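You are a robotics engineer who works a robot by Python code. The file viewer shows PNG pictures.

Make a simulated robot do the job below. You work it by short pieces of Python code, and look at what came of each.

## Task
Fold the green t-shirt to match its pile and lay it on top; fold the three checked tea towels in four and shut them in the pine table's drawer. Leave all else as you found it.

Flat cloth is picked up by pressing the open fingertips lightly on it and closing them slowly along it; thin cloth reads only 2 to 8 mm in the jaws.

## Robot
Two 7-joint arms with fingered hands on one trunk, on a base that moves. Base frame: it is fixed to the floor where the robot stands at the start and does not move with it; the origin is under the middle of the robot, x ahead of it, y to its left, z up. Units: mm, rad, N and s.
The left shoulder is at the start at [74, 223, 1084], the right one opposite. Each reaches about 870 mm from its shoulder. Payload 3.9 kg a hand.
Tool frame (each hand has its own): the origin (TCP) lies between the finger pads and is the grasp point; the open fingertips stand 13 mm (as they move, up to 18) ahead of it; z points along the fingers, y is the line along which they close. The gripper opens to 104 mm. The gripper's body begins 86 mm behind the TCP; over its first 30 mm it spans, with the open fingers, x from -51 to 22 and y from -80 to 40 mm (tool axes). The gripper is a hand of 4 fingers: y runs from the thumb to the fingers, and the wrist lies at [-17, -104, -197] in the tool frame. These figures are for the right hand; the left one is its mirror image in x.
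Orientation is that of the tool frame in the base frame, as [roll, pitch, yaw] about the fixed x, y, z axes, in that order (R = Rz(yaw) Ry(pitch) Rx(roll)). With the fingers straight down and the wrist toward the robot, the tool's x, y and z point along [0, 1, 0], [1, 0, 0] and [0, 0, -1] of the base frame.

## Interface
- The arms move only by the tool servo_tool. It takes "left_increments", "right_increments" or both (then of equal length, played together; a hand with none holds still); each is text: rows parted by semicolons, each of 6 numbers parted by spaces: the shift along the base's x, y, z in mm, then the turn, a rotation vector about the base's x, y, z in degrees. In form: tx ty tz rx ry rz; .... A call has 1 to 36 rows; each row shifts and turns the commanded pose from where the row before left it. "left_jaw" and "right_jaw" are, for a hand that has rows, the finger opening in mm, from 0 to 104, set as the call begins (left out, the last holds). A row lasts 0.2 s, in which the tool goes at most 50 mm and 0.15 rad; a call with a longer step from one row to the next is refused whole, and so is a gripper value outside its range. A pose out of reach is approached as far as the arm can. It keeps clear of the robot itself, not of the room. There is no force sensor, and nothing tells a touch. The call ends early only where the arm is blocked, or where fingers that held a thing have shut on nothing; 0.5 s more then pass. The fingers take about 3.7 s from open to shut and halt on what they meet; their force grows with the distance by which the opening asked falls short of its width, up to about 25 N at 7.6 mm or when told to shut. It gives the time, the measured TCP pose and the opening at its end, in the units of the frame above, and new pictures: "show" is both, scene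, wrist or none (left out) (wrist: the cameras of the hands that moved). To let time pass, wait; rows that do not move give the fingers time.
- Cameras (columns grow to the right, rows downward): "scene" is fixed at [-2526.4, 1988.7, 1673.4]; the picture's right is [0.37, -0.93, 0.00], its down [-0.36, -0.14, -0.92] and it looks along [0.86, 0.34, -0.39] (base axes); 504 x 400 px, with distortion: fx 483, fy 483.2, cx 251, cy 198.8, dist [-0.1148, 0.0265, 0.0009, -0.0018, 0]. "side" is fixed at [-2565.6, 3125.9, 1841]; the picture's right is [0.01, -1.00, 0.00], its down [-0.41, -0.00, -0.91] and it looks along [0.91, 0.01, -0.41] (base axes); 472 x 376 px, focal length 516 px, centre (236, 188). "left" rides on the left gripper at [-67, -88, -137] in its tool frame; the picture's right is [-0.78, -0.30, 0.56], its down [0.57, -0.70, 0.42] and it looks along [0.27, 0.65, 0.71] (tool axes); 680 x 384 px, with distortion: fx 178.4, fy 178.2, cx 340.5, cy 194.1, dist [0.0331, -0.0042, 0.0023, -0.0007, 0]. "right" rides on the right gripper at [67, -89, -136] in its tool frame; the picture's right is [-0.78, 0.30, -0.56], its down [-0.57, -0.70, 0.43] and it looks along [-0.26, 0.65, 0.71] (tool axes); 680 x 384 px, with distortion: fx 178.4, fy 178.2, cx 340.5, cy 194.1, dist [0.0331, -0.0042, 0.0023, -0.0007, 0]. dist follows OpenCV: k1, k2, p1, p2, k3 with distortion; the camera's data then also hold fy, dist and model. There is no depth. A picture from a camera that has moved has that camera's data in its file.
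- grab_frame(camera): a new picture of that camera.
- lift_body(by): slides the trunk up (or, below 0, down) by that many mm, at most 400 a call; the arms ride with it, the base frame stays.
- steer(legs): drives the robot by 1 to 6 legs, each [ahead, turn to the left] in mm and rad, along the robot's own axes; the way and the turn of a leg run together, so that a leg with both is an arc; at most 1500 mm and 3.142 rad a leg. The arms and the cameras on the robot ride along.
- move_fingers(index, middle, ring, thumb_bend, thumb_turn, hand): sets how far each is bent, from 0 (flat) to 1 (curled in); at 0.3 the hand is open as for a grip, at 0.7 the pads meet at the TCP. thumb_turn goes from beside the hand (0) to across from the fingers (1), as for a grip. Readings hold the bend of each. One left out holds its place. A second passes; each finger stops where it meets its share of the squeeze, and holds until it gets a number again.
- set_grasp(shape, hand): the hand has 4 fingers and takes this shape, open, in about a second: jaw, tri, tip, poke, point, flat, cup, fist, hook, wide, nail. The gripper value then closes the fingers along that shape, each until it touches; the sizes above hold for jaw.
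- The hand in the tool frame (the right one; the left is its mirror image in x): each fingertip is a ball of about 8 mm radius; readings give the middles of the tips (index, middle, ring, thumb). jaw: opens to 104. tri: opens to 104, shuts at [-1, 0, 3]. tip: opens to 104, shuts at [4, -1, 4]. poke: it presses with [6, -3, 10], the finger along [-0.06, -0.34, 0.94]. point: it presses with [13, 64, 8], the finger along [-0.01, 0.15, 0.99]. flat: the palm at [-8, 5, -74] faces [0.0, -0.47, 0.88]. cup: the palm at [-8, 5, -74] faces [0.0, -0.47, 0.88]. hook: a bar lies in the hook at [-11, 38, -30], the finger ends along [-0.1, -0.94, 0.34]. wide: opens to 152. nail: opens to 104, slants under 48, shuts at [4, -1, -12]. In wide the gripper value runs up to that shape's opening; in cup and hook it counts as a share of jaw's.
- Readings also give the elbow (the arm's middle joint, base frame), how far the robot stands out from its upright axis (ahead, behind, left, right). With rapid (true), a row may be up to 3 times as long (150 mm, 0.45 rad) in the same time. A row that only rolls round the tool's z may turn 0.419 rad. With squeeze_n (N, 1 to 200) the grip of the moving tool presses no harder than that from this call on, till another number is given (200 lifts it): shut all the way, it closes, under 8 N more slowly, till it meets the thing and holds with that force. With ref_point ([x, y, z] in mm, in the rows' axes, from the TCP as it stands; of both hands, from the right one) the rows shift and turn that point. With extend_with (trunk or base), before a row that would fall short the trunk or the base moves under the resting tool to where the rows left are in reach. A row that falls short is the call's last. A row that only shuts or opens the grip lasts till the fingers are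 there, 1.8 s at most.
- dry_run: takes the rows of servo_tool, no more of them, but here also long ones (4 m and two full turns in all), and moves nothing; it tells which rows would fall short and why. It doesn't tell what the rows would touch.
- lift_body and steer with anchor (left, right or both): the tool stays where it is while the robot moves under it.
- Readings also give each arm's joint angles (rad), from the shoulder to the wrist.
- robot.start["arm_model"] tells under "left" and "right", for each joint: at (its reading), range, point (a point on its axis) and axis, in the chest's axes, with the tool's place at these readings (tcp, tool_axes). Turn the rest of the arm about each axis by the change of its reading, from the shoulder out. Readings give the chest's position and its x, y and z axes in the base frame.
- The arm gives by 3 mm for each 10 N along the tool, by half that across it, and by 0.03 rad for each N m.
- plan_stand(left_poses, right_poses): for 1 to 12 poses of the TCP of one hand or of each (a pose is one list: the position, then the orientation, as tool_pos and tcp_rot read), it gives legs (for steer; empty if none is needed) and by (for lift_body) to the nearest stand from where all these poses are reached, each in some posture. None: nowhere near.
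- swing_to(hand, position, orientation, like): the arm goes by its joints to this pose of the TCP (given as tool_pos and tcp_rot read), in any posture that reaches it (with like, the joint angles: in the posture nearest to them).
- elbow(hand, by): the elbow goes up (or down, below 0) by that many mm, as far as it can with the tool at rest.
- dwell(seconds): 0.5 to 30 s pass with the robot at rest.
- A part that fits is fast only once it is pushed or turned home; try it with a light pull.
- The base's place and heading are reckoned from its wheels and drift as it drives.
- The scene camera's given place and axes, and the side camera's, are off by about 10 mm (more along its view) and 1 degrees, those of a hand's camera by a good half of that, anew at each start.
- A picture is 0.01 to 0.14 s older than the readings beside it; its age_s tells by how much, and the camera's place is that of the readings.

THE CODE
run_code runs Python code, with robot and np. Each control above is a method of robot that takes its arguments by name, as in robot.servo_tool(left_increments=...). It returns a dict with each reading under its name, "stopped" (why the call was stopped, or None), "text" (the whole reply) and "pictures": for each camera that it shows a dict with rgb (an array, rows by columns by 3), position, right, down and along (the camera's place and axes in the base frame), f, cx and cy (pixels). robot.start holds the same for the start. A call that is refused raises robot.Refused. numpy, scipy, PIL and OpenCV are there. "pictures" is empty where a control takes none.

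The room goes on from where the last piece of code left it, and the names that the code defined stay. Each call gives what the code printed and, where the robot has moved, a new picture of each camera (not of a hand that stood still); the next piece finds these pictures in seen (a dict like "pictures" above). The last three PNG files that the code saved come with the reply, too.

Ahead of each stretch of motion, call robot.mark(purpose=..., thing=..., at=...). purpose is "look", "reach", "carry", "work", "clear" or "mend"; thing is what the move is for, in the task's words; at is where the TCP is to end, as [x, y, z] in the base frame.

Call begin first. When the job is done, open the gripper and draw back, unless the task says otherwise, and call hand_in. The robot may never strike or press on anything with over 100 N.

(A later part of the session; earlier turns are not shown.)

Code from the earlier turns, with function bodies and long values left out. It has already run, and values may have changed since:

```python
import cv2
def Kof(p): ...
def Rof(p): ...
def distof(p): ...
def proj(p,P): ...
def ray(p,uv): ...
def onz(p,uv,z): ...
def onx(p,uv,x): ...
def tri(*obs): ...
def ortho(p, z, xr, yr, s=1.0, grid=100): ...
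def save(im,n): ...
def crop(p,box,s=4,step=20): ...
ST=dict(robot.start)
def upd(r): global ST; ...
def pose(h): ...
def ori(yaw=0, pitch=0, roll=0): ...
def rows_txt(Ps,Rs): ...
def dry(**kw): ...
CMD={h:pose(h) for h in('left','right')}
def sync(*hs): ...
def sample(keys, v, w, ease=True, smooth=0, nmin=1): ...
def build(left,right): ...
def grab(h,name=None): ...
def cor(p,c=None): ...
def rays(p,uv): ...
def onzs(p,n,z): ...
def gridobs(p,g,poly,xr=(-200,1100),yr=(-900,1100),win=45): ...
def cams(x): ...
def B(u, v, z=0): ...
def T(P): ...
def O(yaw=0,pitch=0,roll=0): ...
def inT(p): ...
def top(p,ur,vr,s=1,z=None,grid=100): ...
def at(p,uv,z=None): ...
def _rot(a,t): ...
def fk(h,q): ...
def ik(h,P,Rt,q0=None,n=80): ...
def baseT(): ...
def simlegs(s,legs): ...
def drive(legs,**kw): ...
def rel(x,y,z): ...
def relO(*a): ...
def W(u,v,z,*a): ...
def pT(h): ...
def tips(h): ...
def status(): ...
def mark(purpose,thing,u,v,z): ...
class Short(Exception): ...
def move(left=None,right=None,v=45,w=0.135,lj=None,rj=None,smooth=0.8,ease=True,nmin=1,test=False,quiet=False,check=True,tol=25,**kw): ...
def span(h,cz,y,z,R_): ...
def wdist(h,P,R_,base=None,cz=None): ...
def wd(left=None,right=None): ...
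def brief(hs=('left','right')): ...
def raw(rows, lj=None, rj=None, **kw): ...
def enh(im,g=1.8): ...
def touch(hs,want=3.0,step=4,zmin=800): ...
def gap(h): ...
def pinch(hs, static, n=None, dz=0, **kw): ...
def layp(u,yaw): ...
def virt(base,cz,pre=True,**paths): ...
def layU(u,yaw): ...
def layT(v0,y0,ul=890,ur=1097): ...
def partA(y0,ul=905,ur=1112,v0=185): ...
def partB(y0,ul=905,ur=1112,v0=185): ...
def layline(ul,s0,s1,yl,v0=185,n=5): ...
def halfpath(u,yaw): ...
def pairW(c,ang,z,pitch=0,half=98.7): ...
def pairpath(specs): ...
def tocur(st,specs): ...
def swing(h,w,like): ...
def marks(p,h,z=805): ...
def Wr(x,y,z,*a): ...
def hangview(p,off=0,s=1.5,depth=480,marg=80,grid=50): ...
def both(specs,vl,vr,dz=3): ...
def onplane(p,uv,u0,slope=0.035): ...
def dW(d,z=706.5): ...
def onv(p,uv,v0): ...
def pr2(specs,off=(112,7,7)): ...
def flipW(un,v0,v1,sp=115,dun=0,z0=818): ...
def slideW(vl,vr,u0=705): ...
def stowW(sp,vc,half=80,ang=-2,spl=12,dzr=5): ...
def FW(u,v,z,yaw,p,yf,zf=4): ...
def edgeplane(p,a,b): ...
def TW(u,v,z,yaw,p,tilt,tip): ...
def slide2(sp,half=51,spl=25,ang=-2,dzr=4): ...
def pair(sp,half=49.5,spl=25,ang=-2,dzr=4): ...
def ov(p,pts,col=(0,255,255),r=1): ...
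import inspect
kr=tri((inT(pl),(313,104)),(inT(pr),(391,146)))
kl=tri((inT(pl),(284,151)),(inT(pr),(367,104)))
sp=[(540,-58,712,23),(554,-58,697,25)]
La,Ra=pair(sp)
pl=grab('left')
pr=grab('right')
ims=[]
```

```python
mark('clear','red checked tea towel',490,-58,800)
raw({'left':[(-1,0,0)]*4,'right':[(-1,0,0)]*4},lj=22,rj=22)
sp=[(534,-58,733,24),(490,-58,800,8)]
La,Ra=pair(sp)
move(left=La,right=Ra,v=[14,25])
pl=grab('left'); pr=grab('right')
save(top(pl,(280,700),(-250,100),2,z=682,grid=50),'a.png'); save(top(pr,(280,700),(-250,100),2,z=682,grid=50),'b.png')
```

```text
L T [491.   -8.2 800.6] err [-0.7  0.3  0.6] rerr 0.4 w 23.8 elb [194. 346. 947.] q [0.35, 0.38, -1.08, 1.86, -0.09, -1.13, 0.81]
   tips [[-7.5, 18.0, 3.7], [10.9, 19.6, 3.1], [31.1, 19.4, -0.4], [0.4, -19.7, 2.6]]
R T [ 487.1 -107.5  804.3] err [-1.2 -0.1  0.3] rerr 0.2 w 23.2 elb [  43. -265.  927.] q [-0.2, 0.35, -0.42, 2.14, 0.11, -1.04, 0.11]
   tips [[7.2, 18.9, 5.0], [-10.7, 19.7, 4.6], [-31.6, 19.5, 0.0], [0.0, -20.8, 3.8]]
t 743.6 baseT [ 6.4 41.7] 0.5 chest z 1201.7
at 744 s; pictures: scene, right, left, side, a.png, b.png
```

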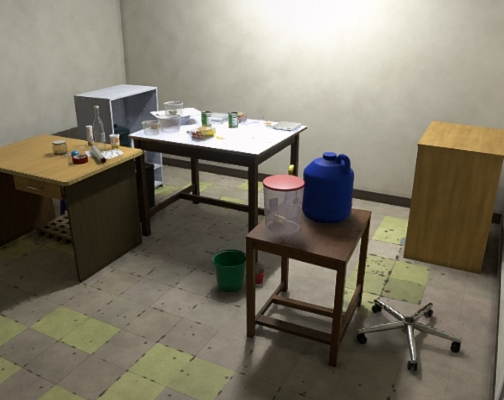

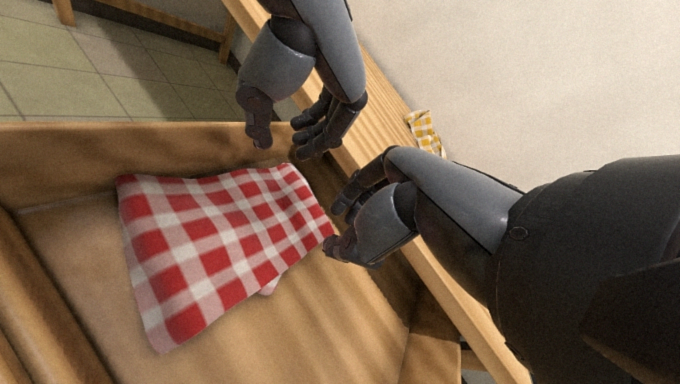

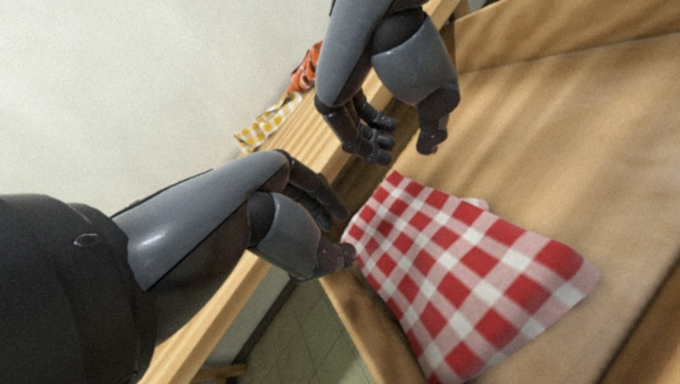

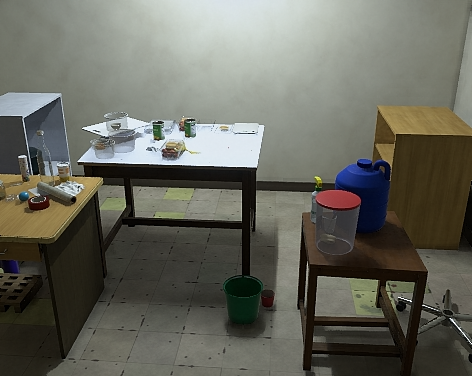

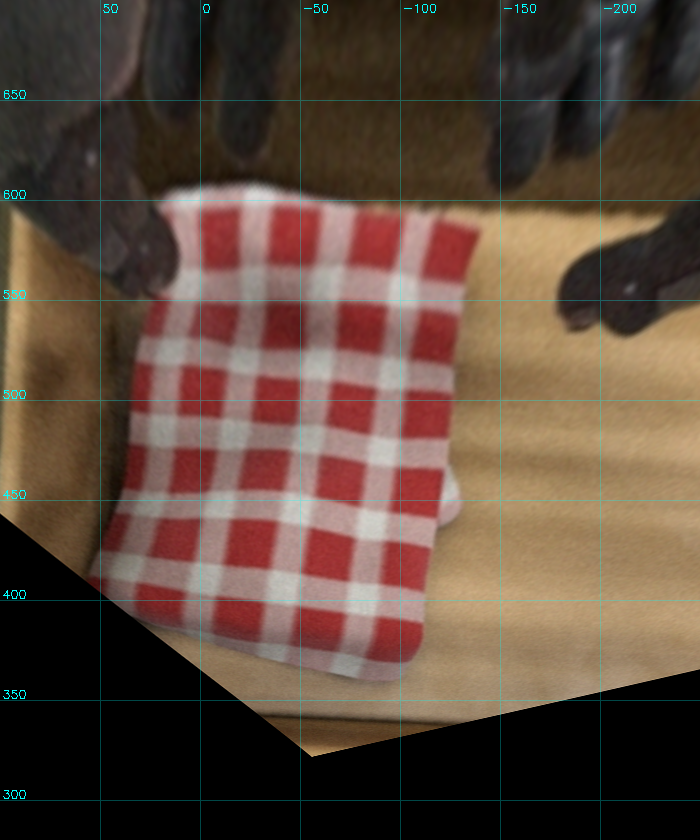

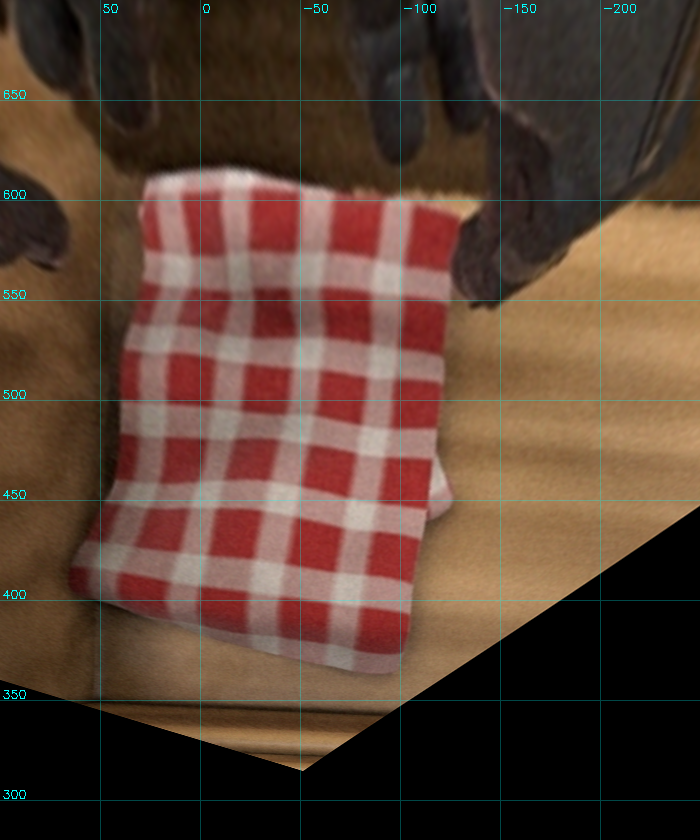

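```python
from scipy.ndimage import uniform_filter, gaussian_filter
def sweep(pa,pb,ur,vr,zs,s=0.5,win=15,ch=1):
    us=np.arange(ur[1],ur[0],-1/s); vs=np.arange(vr[1],vr[0],-1/s); V,U=np.meshgrid(vs,us)
    qa,qb=inT(pa),inT(pb); sc=[]
    for z in zs:
        P=np.stack([U.ravel(),V.ravel(),np.full(U.size,z)],1); I=[]
        for p,q in((pa,qa),(pb,qb)):
            uv=proj(q,P).astype(np.float32)
            g=np.log(p['rgb'][...,ch].astype(np.float32)+8)
            I.append(cv2.remap(g,uv[:,0].reshape(U.shape),uv[:,1].reshape(U.shape),cv2.INTER_LINEAR))
        I=[np.gradient(gaussian_filter(i,0.8),axis=1) for i in I]
        f=lambda x:uniform_filter(x,win)
        sc.append(f(I[0]*I[1])/np.sqrt(f(I[0]**2)*f(I[1]**2)+1e-9))
    sc=np.array(sc); return us,vs,np.array(zs)[sc.argmax(0)],sc.max(0)
us,vs,Zh,Sc=sweep(pl,pr,(360,610),(-130,60),np.arange(655,730,1.5),s=1,win=21)
print('     ',' '.join('%4d'%v for v in vs[10::15]))
for i in range(10,len(us),15): print('%4d '%us[i],' '.join(('%4d'%Zh[i,j] if Sc[i,j]>0.7 else '   .') for j in range(10,len(vs),15)))
save(crop(pr,(90,140,350,370),5),'a.png'); save(crop(pl,(340,150,620,384),4),'b.png')
```

```text
50   35   20    5  -10  -25  -40  -55  -70  -85 -100 -115
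 600     .    .    .    .    .    .    .    .    .    .    .    .
 585     .    .    .    .    .    .    .    .    .    .    .    .
 570     .    .    .  706  707  715    .    .    .    .    .    .
 555     .    .    .  709  707  716  719  716  719  719  719    .
 540     .    .    .  703  709  701  719  719  722  719  718    .
 525   697    .    .  709  707  704  704  706  709  709  710  704
 510   698    .  709  712  712  707  707  706  706  704  709  706
 495     .    .  709  709  704  706  703  703  703  703  704  700
 480   692  703  701  707  704  706  704  704  704  703  704    .
 465   692  697  701  703  704  707  709  706  701  701  703    .
 450   704  704  703  704  706  710  710  709  704  704  704  704
 435   710  709  709  710  712  713  713    .    .  707    .  704
 420     .  716  712  712  713  713  715  712  707  709  704  704
 405     .    .  718  715  715  715  715  715  709  710    .  710
 390     .    .    .    .  715  712  712  712  712  712  709  707
 375     .    .    .    .    .  706  707  709  709  710  709    .
at 744 s; pictures: a.png, b.png
```

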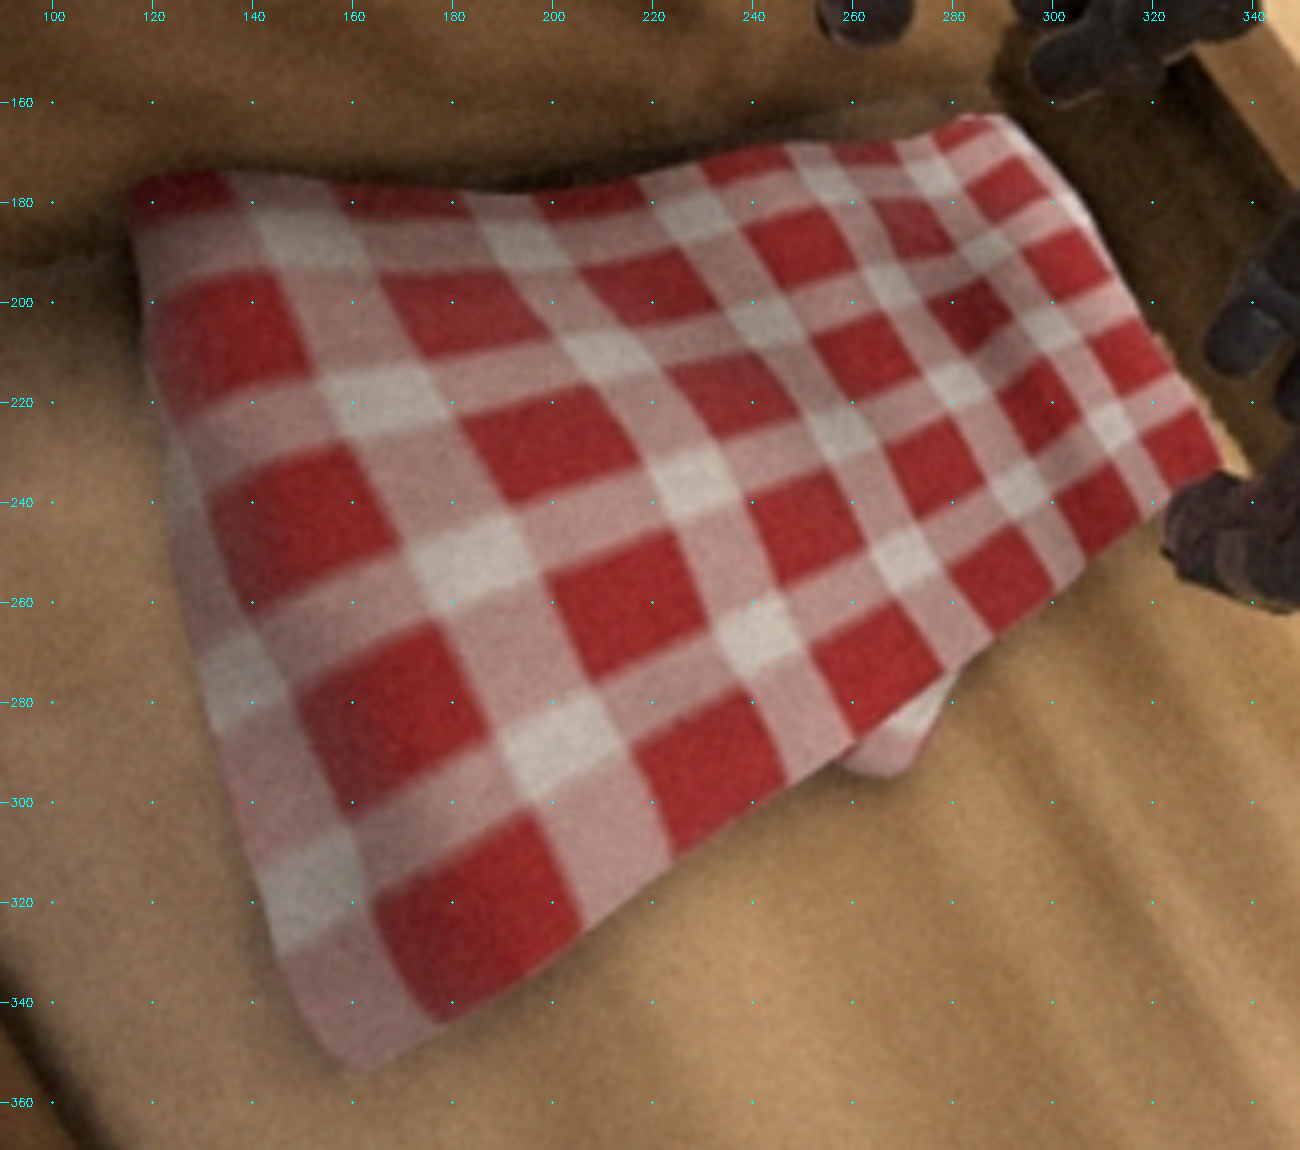

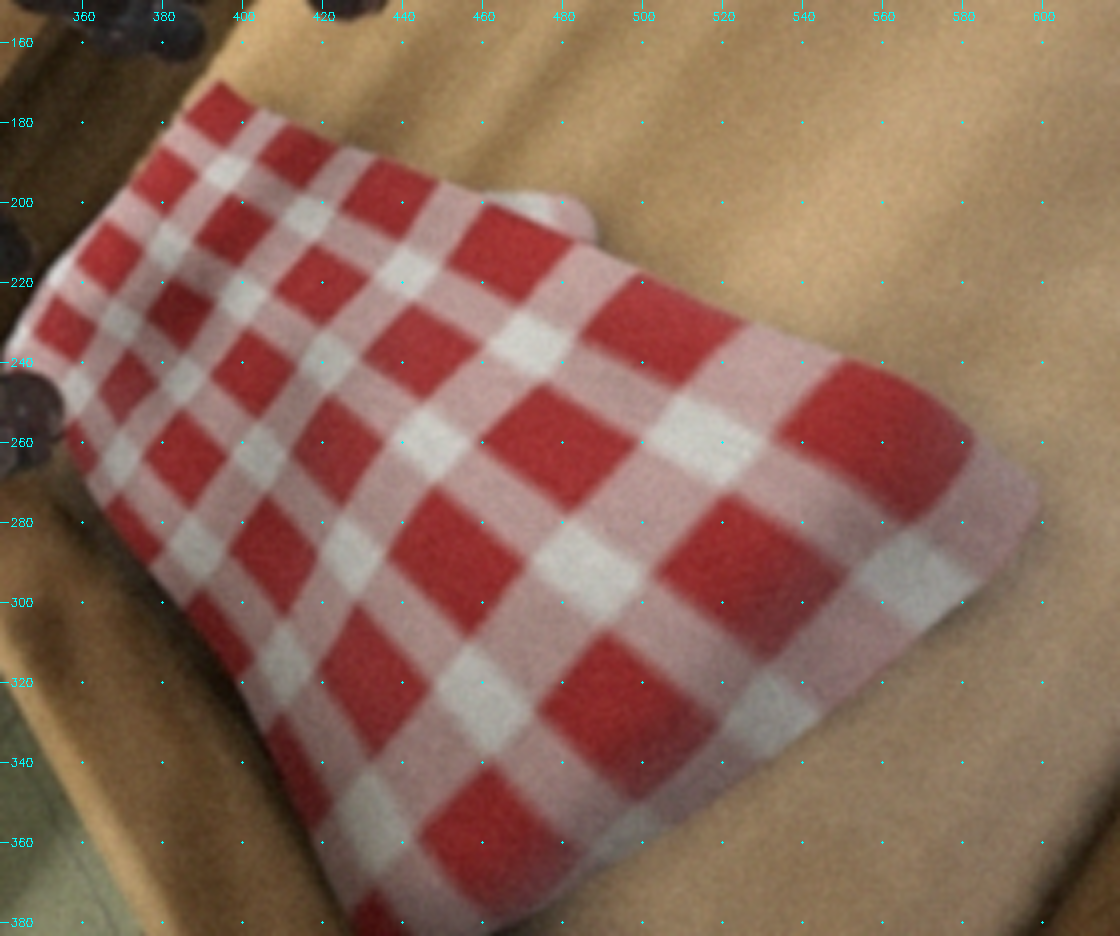

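```python
import linecache
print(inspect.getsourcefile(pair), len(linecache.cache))
ks=[k for k in linecache.cache if k.startswith('<')]
print(len(ks), ks[:3], ks[-3:])
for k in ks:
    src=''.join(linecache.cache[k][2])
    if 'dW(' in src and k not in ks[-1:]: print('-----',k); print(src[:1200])
```

```text
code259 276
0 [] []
at 744 s; pictures: none, as the robot has not moved
```

```python
Rp=[W(440,-200,830,10,-5),W(345,-240,815,-2,-12),W(326,-240,790,-2,-14),W(326,-240,750,-2,-14)]
move(right=Rp+[W(250,-237,750,-2,-14)],test=True)
print([np.round(onplane(pr,q,335)) for q in [(10,210),(115,380)]], [np.round(at(pr,q,665)) for q in [(10,210),(115,380)]],[np.round(at(pl,q,665)) for q in [(600,375),(678,270)]])
```

```text
10 rows: every row is in reach
[array([341., 164., 491.]), array([332., -95., 532.])] [array([349.,  64., 665.]), array([342., -91., 665.])] [array([341., -35., 665.]), array([ 334., -126.,  665.])]
at 744 s; pictures: scene, side
```

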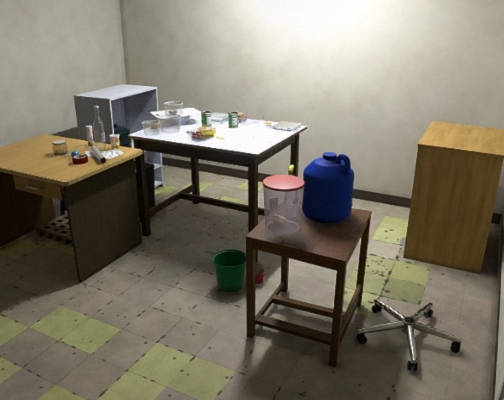

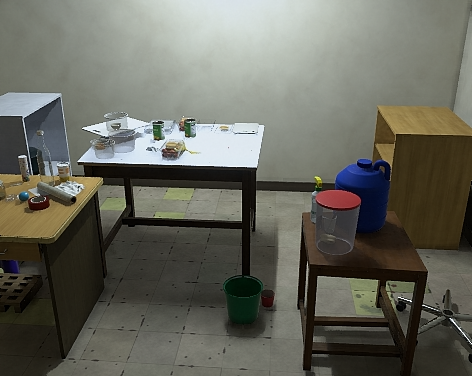

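```python
mark('mend','drawer',321,-215,750)
move(right=[W(440,-185,825,10,-5),W(345,-215,818,-2,-12),W(321,-215,805,-2,-12)],rj=66,v=35)
pl=grab('left'); pr=grab('right')
save(crop(pr,(100,0,420,240),4),'a.png')
print(np.round(tips('right')))
```

```text
L T [491.2  -8.5 800.5] err [-0.6  0.   0.5] rerr 0.4 w 23.8 elb [195. 346. 947.] q [0.36, 0.38, -1.08, 1.85, -0.09, -1.12, 0.81]
   tips [[-7.5, 18.0, 3.7], [10.9, 19.6, 3.1], [31.1, 19.4, -0.4], [0.4, -19.7, 2.6]]
R T [ 319.7 -214.8  805.7] err [-1.3  0.2  0.7] rerr 0.3 w 64.1 elb [ -87. -259.  972.] q [-0.65, 0.35, -0.25, 2.49, 0.05, -1.35, 0.32]
   tips [[10.4, 39.5, 4.6], [-11.4, 39.8, 4.4], [-32.7, 41.1, -0.5], [-0.7, -42.9, 2.2]]
t 745.5 baseT [ 6.5 41.7] 0.5 chest z 1201.7
[[ 358. -206.  793.]
 [ 357. -228.  793.]
 [ 359. -249.  798.]
 [ 277. -214.  812.]]
at 746 s; pictures: scene, right, side, a.png
```

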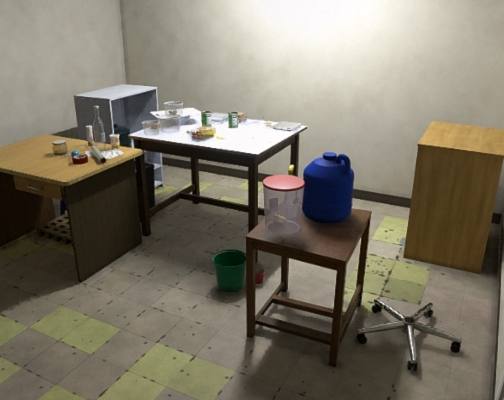

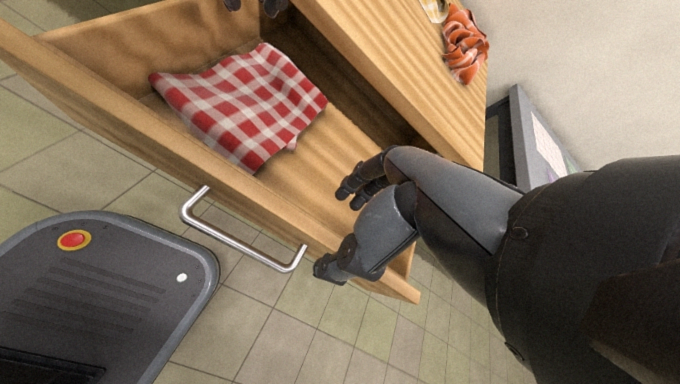

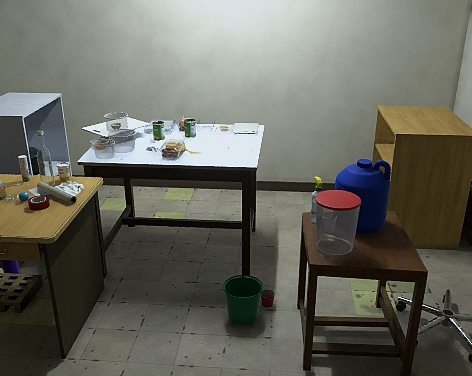

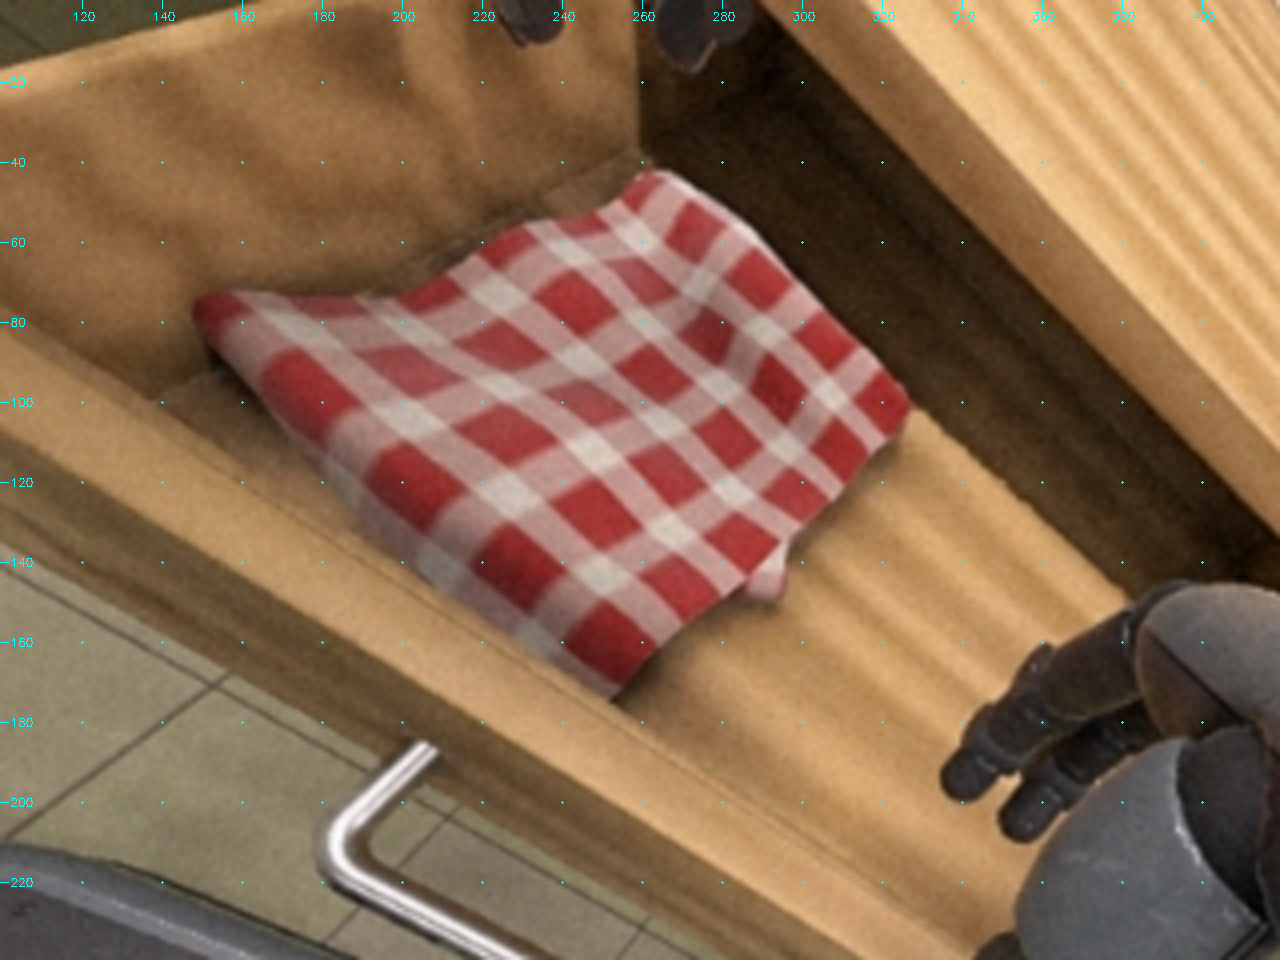

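```python
def sweep(pa,pb,ur,vr,zs,s=0.5,win=15,ch=1):
    us=np.arange(ur[1],ur[0],-1/s); vs=np.arange(vr[1],vr[0],-1/s); V,U=np.meshgrid(vs,us)
    qa,qb=inT(pa),inT(pb); sc=[]
    for z in zs:
        P=np.stack([U.ravel(),V.ravel(),np.full(U.size,z)],1); I=[]
        for p,q in((pa,qa),(pb,qb)):
            uv=proj(q,P).astype(np.float32)
            g=np.log(p['rgb'][...,ch].astype(np.float32)+8)
            I.append(gaussian_filter(cv2.remap(g,uv[:,0].reshape(U.shape),uv[:,1].reshape(U.shape),cv2.INTER_LINEAR),1.5*s))
        f=lambda x:uniform_filter(x,win)
        a,b=I; ma,mb=f(a),f(b)
        sc.append((f(a*b)-ma*mb)/np.sqrt(np.maximum((f(a*a)-ma*ma)*(f(b*b)-mb*mb),1e-8)))
    sc=np.array(sc); return us,vs,np.array(zs)[sc.argmax(0)],sc.max(0)
def hmap(pa,pb,ur,vr,zs,step=15,win=25,th=0.75):
    us,vs,Zh,Sc=sweep(pa,pb,ur,vr,zs,s=1,win=win)
    print('    ',' '.join('%4d'%v for v in vs[10::step]))
    for i in range(10,len(us),step): print('%4d'%us[i],' '.join(('%4d'%Zh[i,j] if Sc[i,j]>th else '   .') for j in range(10,len(vs),step)))
hmap(pl,pr,(360,610),(-130,60),np.arange(660,720,1.5))
print(inT(pl)['position'],inT(pr)['position'])
```

```text
50   35   20    5  -10  -25  -40  -55  -70  -85 -100 -115
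 600    .    .  691  696  697  697  696    .  693  691  691  712
 585    .    .  687  699  703  708  709  709  703  700  700  694
 570    .    .  694  693  691  702  712  712  706  702  703  694
 555    .    .  694  694  690  694  700  700  703  700  699  696
 540  679    .  682  684  684  685  690  696  697  696  694  696
 525  718  687  687  688  685  684  684  685  688  688  690  685
 510  693  685  687  688  687  685  685  685  687  687  687  687
 495  679  681  685  687  685  685  684  685  685  684  685  687
 480  678  678  679  684  684  685  687  687  687  684  685  688
 465  685  678  679  684  685  690  691  690  687  685  687  688
 450  688  681  681  684  688  693  693  691  687  687  687  688
 435  693  687  687  688  691  694  696  694  690  688  688  690
 420    .  693  693  691  693  694  696  694  691  690  688  663
 405    .  702  697  696  696  696  697  696  694  693  690    .
 390    .    .    .    .  693  694  696  696  694  696  690  684
 375    .    .    .    .    .  688  690  688  690  690  681  675
[371.3 -30.8 917.3] [ 261.1 -149.9  956.4]
at 746 s; pictures: none, as the robot has not moved
```

```python
move(right=[W(319,-215,752,-2,-12),W(300,-214,750,-2,-12)],v=[22,10],quiet=True); brief(['right'])
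mark('mend','drawer',250,-212,750)
for u in (285,270,255,240):
    move(right=[W(u,-214+(300-u)*0.035,750,-2,-12)],v=10,quiet=True); brief(['right'])
    e=T(pose('right')[0]-CMD['right'][0]); t=np.array(ST['right_tips'] if 'right_tips' in ST else 0)
    fu=min(x[0] for x in tips('right')[:3]); print(u,round(fu,1))
    if e[0]>2.5 or fu>u+44: break
pl=grab('left'); save(top(pl,(240,700),(-400,100),1.6,z=665,grid=50),'a.png')
```

```text
R cmd z 750.0 err [-0.1 -0.2 -0.2] rot [-0.  -0.2 -0.2] w 64.7 tips [[11.5, 40.9, 3.6], [-11.1, 40.7, 3.6], [-32.7, 41.1, -0.5], [-0.7, -42.9, 2.2]] [0.44, 0.44, 0.45, 0.46, 0.99]
R cmd z 750.0 err [ 1.8 -0.3  0.3] rot [-0.  -0.3 -0.2] w 66.1 tips [[10.8, 41.3, 4.6], [-11.2, 41.9, 3.8], [-32.5, 41.8, 0.2], [-0.7, -42.9, 2.2]] [0.44, 0.43, 0.44, 0.45, 0.99]
285 326.4
R cmd z 750.0 err [ 1.3 -0.1  0.8] rot [ 0.1 -0.4 -0.2] w 65.5 tips [[10.1, 39.8, 4.9], [-10.9, 39.1, 3.7], [-32.6, 39.1, 0.3], [-0.7, -42.9, 2.2]] [0.45, 0.45, 0.45, 0.45, 0.99]
270 308.3
R cmd z 750.0 err [ 1.2 -0.5  0.5] rot [ 0.1 -0.4 -0.3] w 63.8 tips [[9.4, 40.7, 2.5], [-10.9, 39.1, 3.7], [-32.5, 39.8, 1.1], [-0.7, -42.9, 2.2]] [0.45, 0.45, 0.45, 0.45, 0.99]
255 293.3
R cmd z 750.0 err [ 5.6 -0.8  2.1] rot [ 0.1 -0.7  0.1] w 69.6 tips [[11.4, 44.5, 3.2], [-10.8, 44.8, 4.3], [-32.7, 44.1, 0.5], [-0.7, -42.9, 2.2]] [0.41, 0.42, 0.42, 0.45, 0.99]
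240 287.6
at 751 s; pictures: scene, right, side, a.png
```

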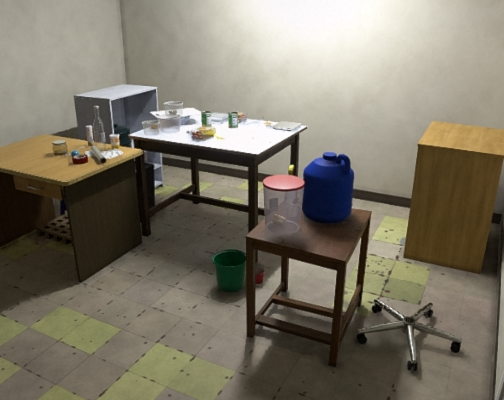

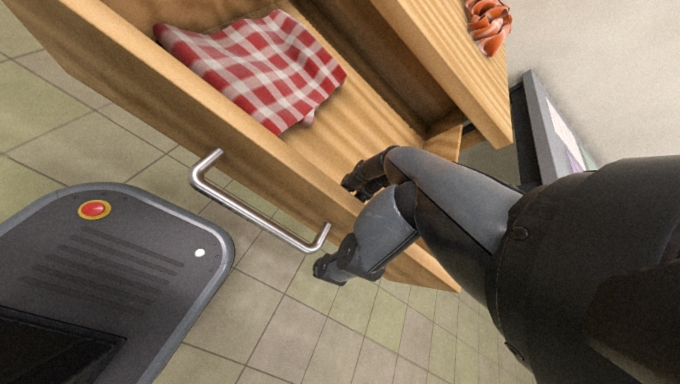

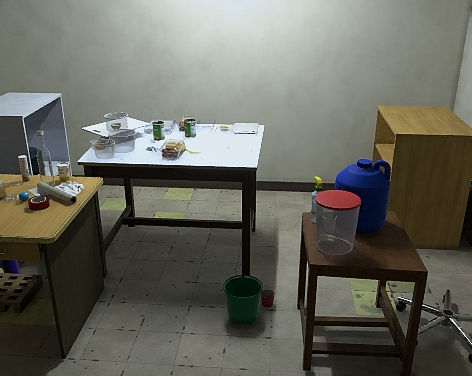

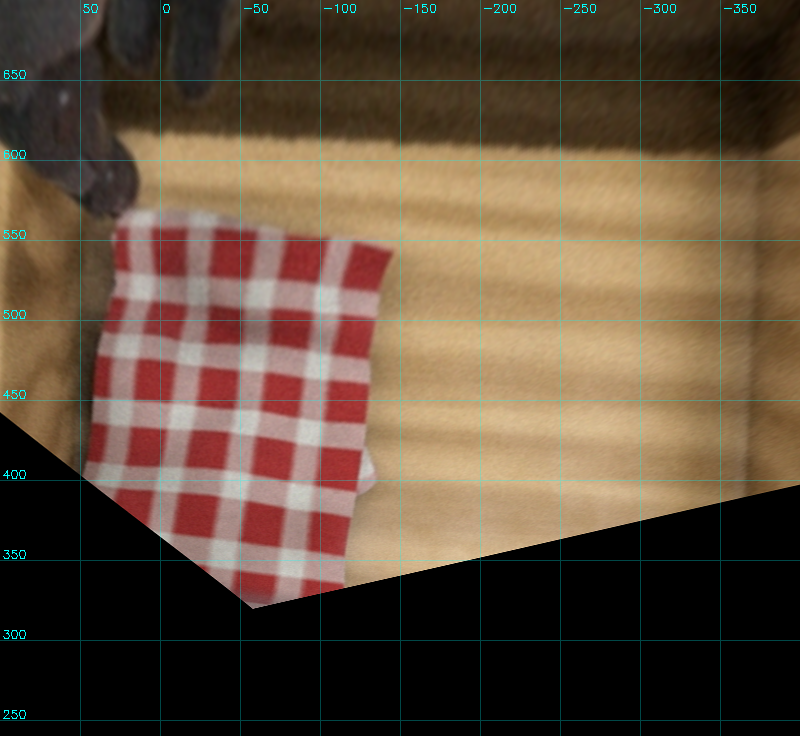

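```python
mark('mend','red checked tea towel',520,-62,750)
La,Ra=pair([(500,-62,790,8),(522,-62,752,8)])
move(right=[W(264,-213,756,-2,-12),W(268,-213,805,-2,-12),W(400,-160,825,12,0),Ra[0]],rj=38,v=[15,25,45,45],quiet=True)
move(left=La[1:],right=Ra[1:],lj=38,v=20)
pl=grab('left'); pr=grab('right')
save(top(pl,(380,640),(-200,80),3,z=690,grid=20),'a.png'); save(top(pr,(380,640),(-200,80),3,z=690,grid=20),'b.png')
print(np.round(tips('left')),np.round(tips('right')))
```

```text
Traceback (most recent call last):
  File "code280", line 3, in <module>
    move(right=[W(264,-213,756,-2,-12),W(268,-213,805,-2,-12),W(400,-160,825,12,0),Ra[0]],rj=38,v=[15,25,45,45],quiet=True)
    ~~~~^^^^^^^^^^^^^^^^^^^^^^^^^^^^^^^^^^^^^^^^^^^^^^^^^^^^^^^^^^^^^^^^^^^^^^^^^^^^^^^^^^^^^^^^^^^^^^^^^^^^^^^^^^^^^^^^^^^
  File "code20", line 12, in move
    if not ok: raise Short(msg)
               ^^^^^^^^^^^^^^^^
Short: right hand would fall short: row 4, 5 (row 4: the arm would meet the robot's body; short by 10.0 mm and 0.0 rad; another posture of the arm reaches the last pose; with extend_with the robot looks for a place from which the rows are in reach)
at 751 s; pictures: scene, side
```

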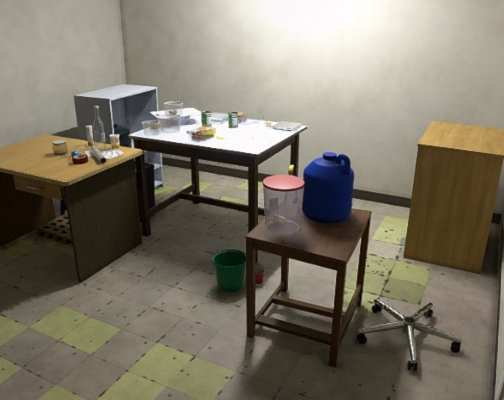

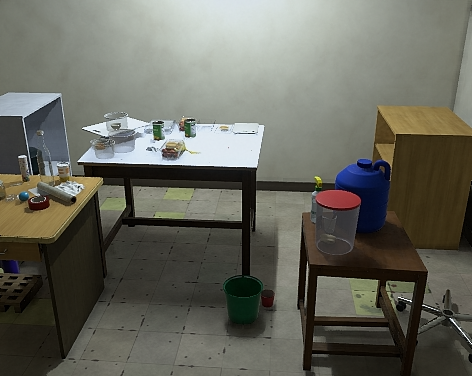

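```python
Rp=[W(265,-215,756,-2,-14),W(272,-222,790,-2,-18),W(340,-215,808,0,-14)]
ok=move(right=Rp+[W(420,-160,810,12,0),Ra[0]],test=True)
if ok:
    move(right=Rp,v=[15,22,35],quiet=True)
    move(left=[CMD['left'],La[0],La[1]],right=[W(420,-160,808,12,0),Ra[0],Ra[1]],lj=38,rj=38,v=[40,40,20])
    pl=grab('left'); pr=grab('right')
    save(top(pl,(380,640),(-200,80),3,z=690,grid=20),'a.png'); save(top(pr,(380,640),(-200,80),3,z=690,grid=20),'b.png')
    print(np.round(tips('left')),np.round(tips('right')))
```

```text
9 rows: every row is in reach
L T [523.4 -12.7 752.8] err [-0.3 -0.2  0.8] rerr 0.3 w 38.3 elb [204. 329. 947.] q [0.39, 0.32, -1.07, 1.63, -0.1, -0.96, 0.83]
   tips [[-9.0, 27.7, 3.7], [11.2, 25.7, 3.0], [32.0, 26.2, 0.1], [-0.2, -28.3, 2.8]]
R T [ 519.9 -111.6  756.4] err [-0.4 -0.1  0.4] rerr 0.1 w 38.6 elb [  70. -267.  926.] q [-0.12, 0.36, -0.43, 1.93, 0.14, -0.9, 0.11]
   tips [[8.3, 27.3, 3.9], [-10.6, 26.0, 3.1], [-32.2, 26.8, 1.8], [-0.5, -28.0, 3.8]]
t 755.2 baseT [ 6.4 41.7] 0.5 chest z 1201.7
[[544. -33. 752.]
 [552. -14. 754.]
 [561.   4. 758.]
 [499.   0. 746.]] [[ 542.  -93.  756.]
 [ 548. -111.  757.]
 [ 557. -131.  760.]
 [ 495. -123.  749.]]
at 755 s; pictures: scene, right, left, side, a.png, b.png
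```

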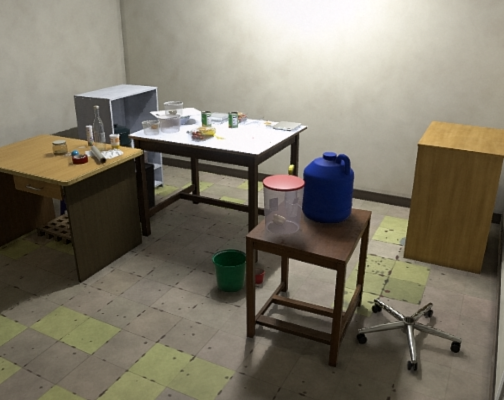

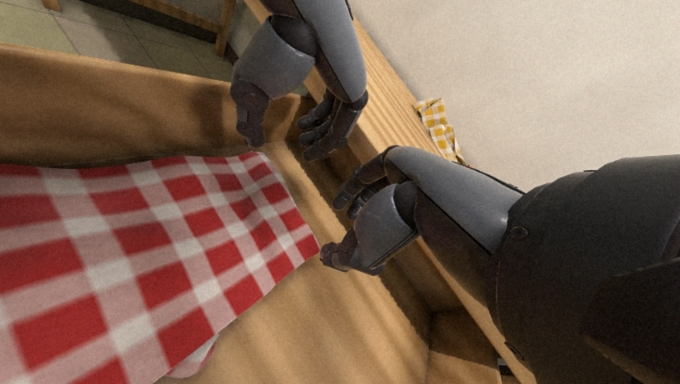

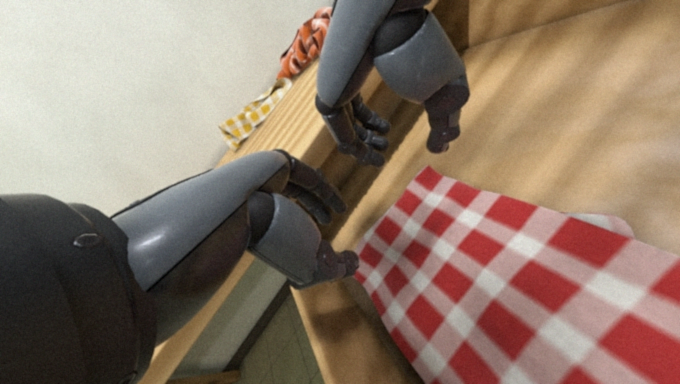

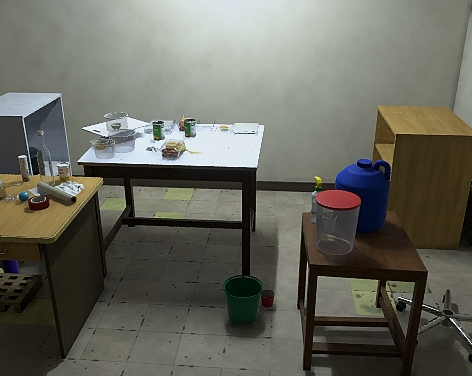

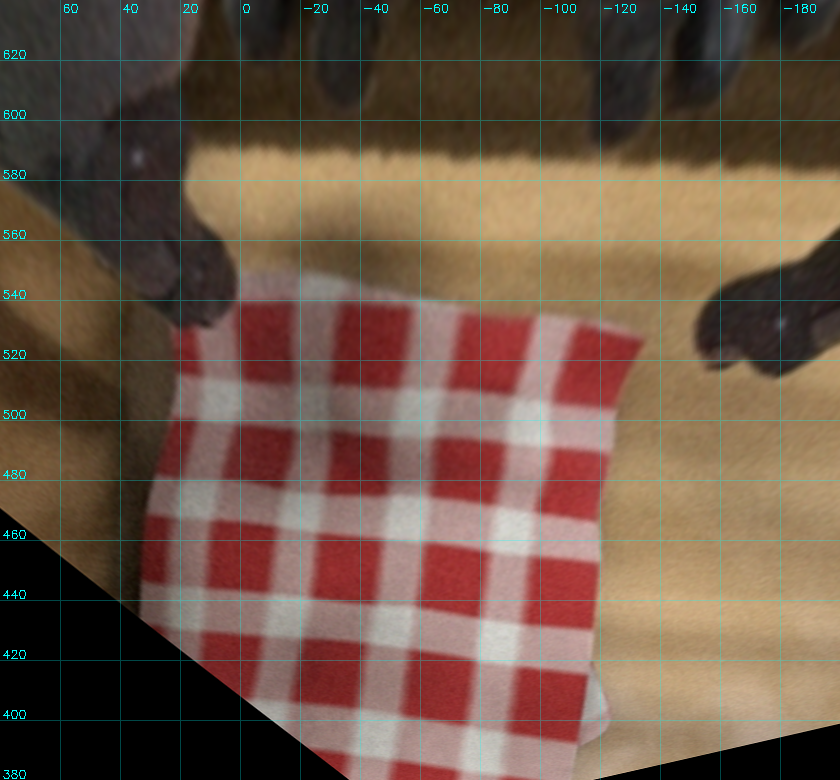

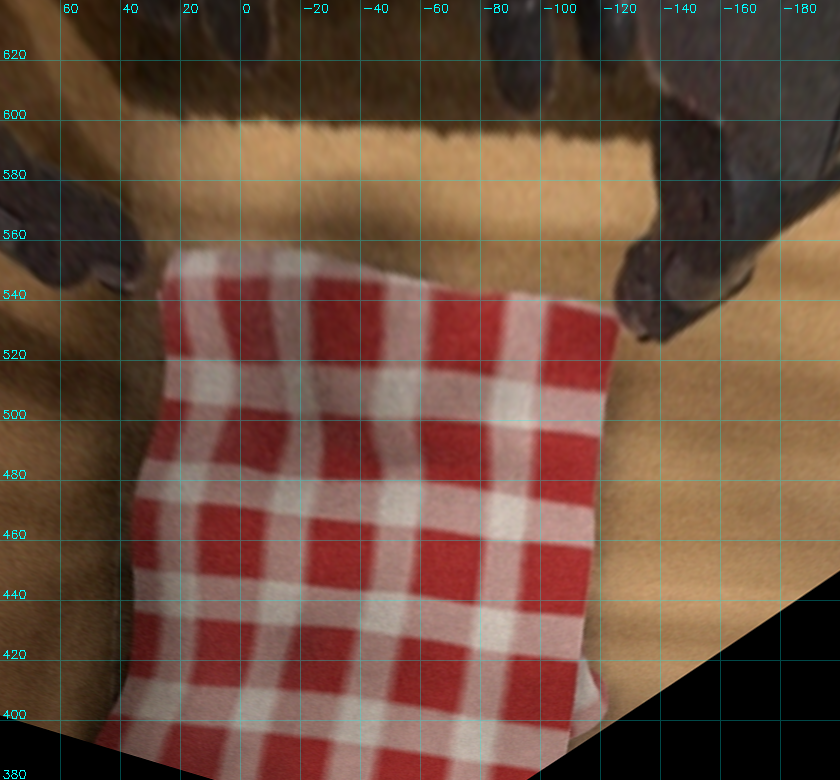

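```python
La,Ra=pair([(530,-52,722,9),(530,-52,692,8)],ang=-8)
move(left=La,right=Ra,lj=44,rj=44,v=[20,12],quiet=True); brief()
touch(['left','right'],want=2.5,zmin=660)
print(np.round(tips('left')),np.round(tips('right')))
pl=grab('left'); pr=grab('right')
save(crop(pl,(280,90,520,320),4),'a.png'); save(crop(pr,(180,90,420,320),4),'b.png')
```

```text
L cmd z 692.0 err [-0.4 -0.6  1. ] rot [ 0.1 -0.1 -0.1] w 43.2 tips [[-9.2, 30.5, 3.7], [11.3, 28.1, 3.9], [31.4, 29.5, 0.0], [0.1, -30.3, 3.6]] [0.53, 0.54, 0.53, 0.54, 1.0]
R cmd z 696.0 err [-0.6 -0.4  0.3] rot [0.3 0.1 0.1] w 43.2 tips [[8.3, 28.9, 4.4], [-10.2, 29.0, 3.6], [-31.6, 30.6, 1.3], [-0.1, -30.7, 3.0]] [0.53, 0.54, 0.53, 0.54, 1.0]
L cmd z 680.0 err [-1.  -0.4  2.1] rot [ 0.1 -0.1 -0.1] w 43.5 tips [[-9.2, 30.5, 3.7], [11.3, 28.1, 3.9], [31.4, 29.5, 0.0], [0.6, -29.8, 1.7]] [0.53, 0.54, 0.53, 0.53, 1.0]
R cmd z 684.0 err [-0.7 -0.2  4.1] rot [0.1 0.1 0.3] w 43.2 tips [[9.8, 30.1, 3.9], [-10.2, 29.0, 3.6], [-31.6, 30.6, 1.3], [-0.1, -30.7, 3.0]] [0.53, 0.54, 0.53, 0.55, 1.0]
[[557. -28. 681.]
 [566.  -9. 682.]
 [577.   7. 688.]
 [512.  13. 677.]] [[ 549.  -83.  688.]
 [ 553. -102.  689.]
 [ 561. -122.  692.]
 [ 494. -110.  681.]]
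at 759 s; pictures: scene, right, left, side, a.png, b.png
```

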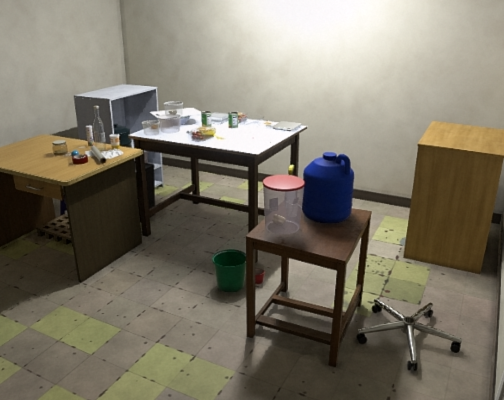

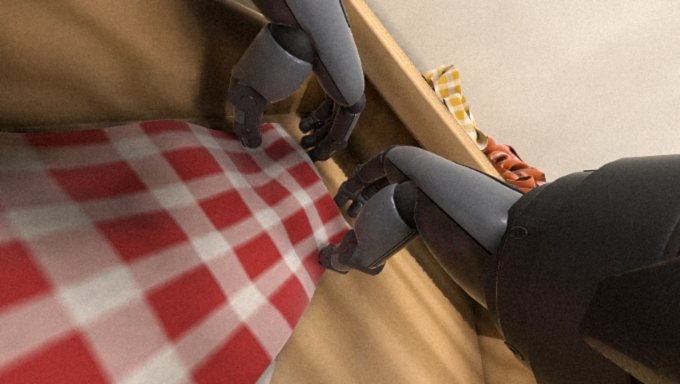

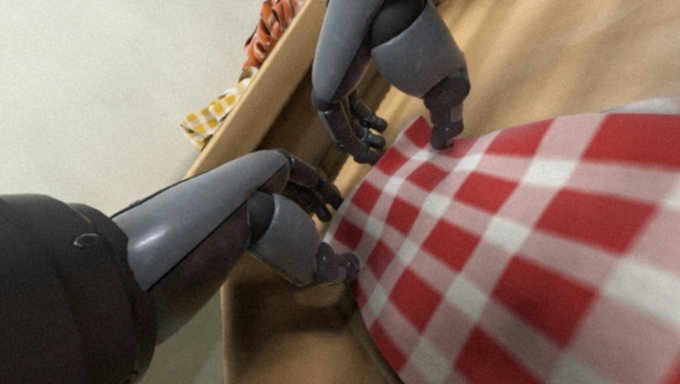

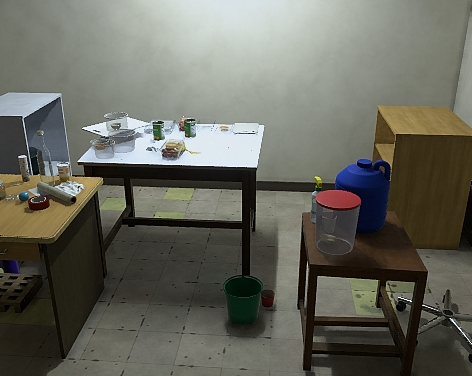

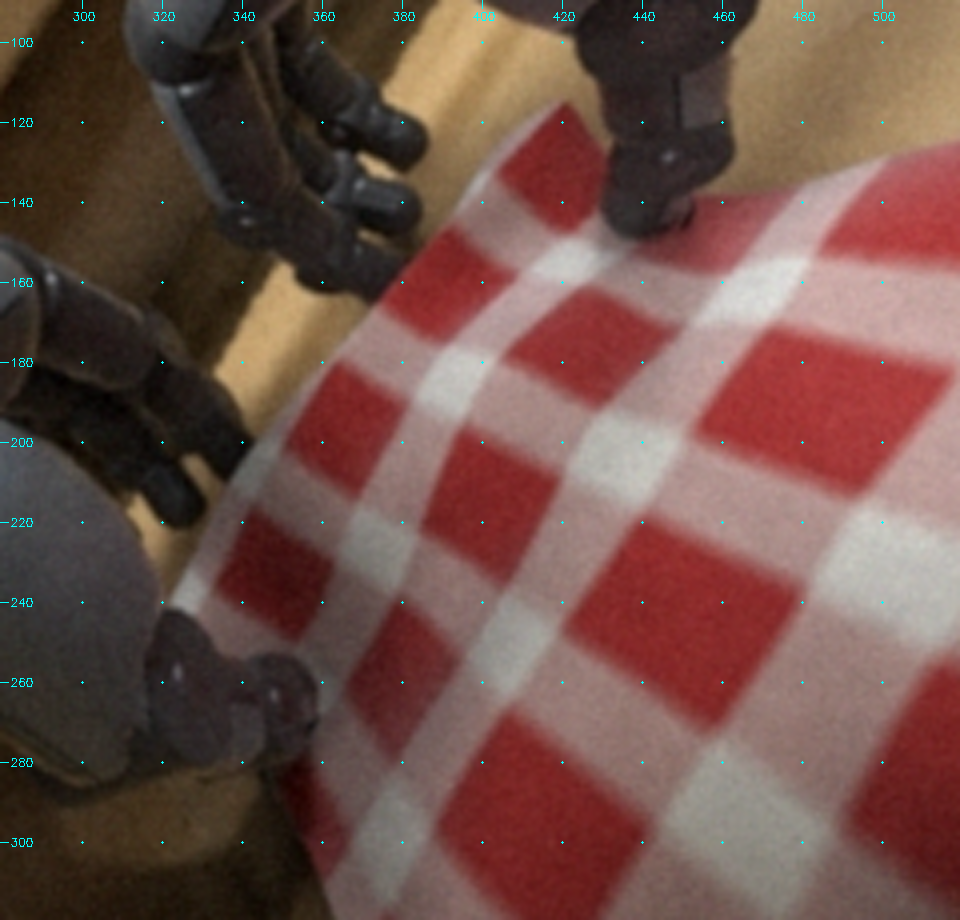

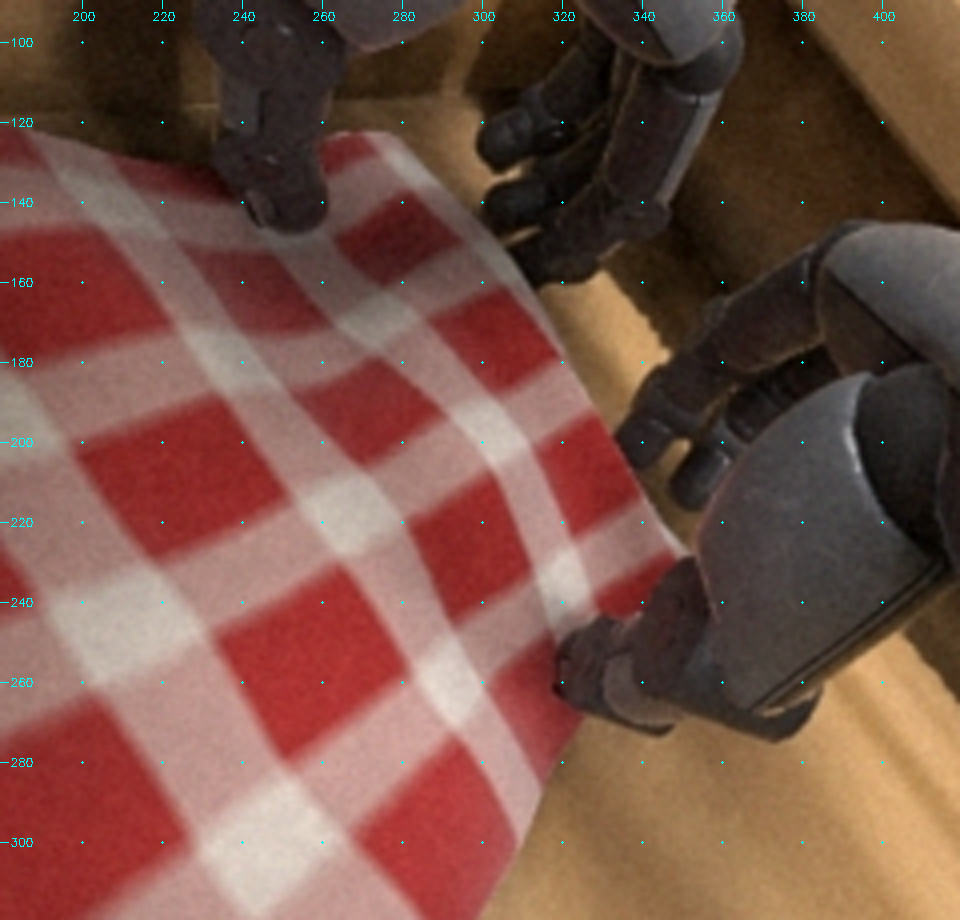

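```python
La,Ra=pair([(519,-52,675,-3)],ang=-8,dzr=5)
move(left=La,right=Ra,v=5,w=0.06,quiet=True); brief()
touch(['left','right'],want=4,zmin=660)
print(np.round(tips('left')),np.round(tips('right')))
pinch(['left','right'],static='thumb')
pl=grab('left'); pr=grab('right')
save(crop(pl,(280,90,520,320),4),'a.png'); save(crop(pr,(180,90,420,320),4),'b.png')
```

```text
L cmd z 675.0 err [-0.5 -0.1  2.1] rot [-0.  -0.2 -0.2] w 45.2 tips [[-9.2, 30.5, 3.7], [11.3, 28.1, 3.9], [31.4, 29.5, 0.0], [-1.2, -32.6, 2.9]] [0.53, 0.54, 0.53, 0.52, 1.0]
R cmd z 680.0 err [ 0.1 -0.3  2.9] rot [ 0.1 -0.4 -0.1] w 46.4 tips [[10.4, 29.4, 3.3], [-10.2, 29.0, 3.6], [-31.6, 30.6, 1.3], [0.9, -33.0, 2.8]] [0.53, 0.54, 0.53, 0.5, 1.0]
L cmd z 672.6 err [-1.3 -1.3  4.2] rot [ 0.1  0.1 -0.2] w 44.1 tips [[-9.2, 30.5, 3.7], [11.3, 28.1, 3.9], [31.4, 29.5, 0.0], [0.4, -31.1, 3.0]] [0.53, 0.54, 0.53, 0.54, 1.0]
R cmd z 677.8 err [-0.  -0.2  4.1] rot [ 0.1 -0.6 -0.1] w 35.4 tips [[9.2, 24.1, 2.8], [-10.4, 23.6, 3.0], [-30.6, 18.2, 0.0], [0.5, -24.4, 1.7]] [0.58, 0.58, 0.62, 0.56, 1.0]
[[545. -29. 672.]
 [554. -10. 671.]
 [566.   6. 675.]
 [499.  13. 675.]] [[ 532.  -85.  678.]
 [ 538. -104.  678.]
 [ 538. -125.  681.]
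 [ 489. -108.  681.]]
L cmd z 672.6 err [-0.9 -3.2  5.5] rot [-0.4 -0.1 -0.3] w 2.3 tips [[-8.2, 11.0, 4.3], [11.2, 7.7, 4.7], [30.5, 3.4, 1.3], [-1.1, -8.0, 1.7]] [0.67, 0.69, 0.71, 0.69, 1.0]
R cmd z 677.8 err [-0.1  2.   3.7] rot [ 0.1 -0.5 -0.1] w 12.8 tips [[8.3, 14.7, 2.7], [-11.0, 13.8, 3.7], [-30.0, 8.2, 1.4], [1.0, -3.2, -1.6]] [0.65, 0.65, 0.7, 0.67, 1.0]
gap {'left': (19.0, 15.7), 'right': (17.9, 17.0)}
at 764 s; pictures: scene, right, left, side, a.png, b.png
```

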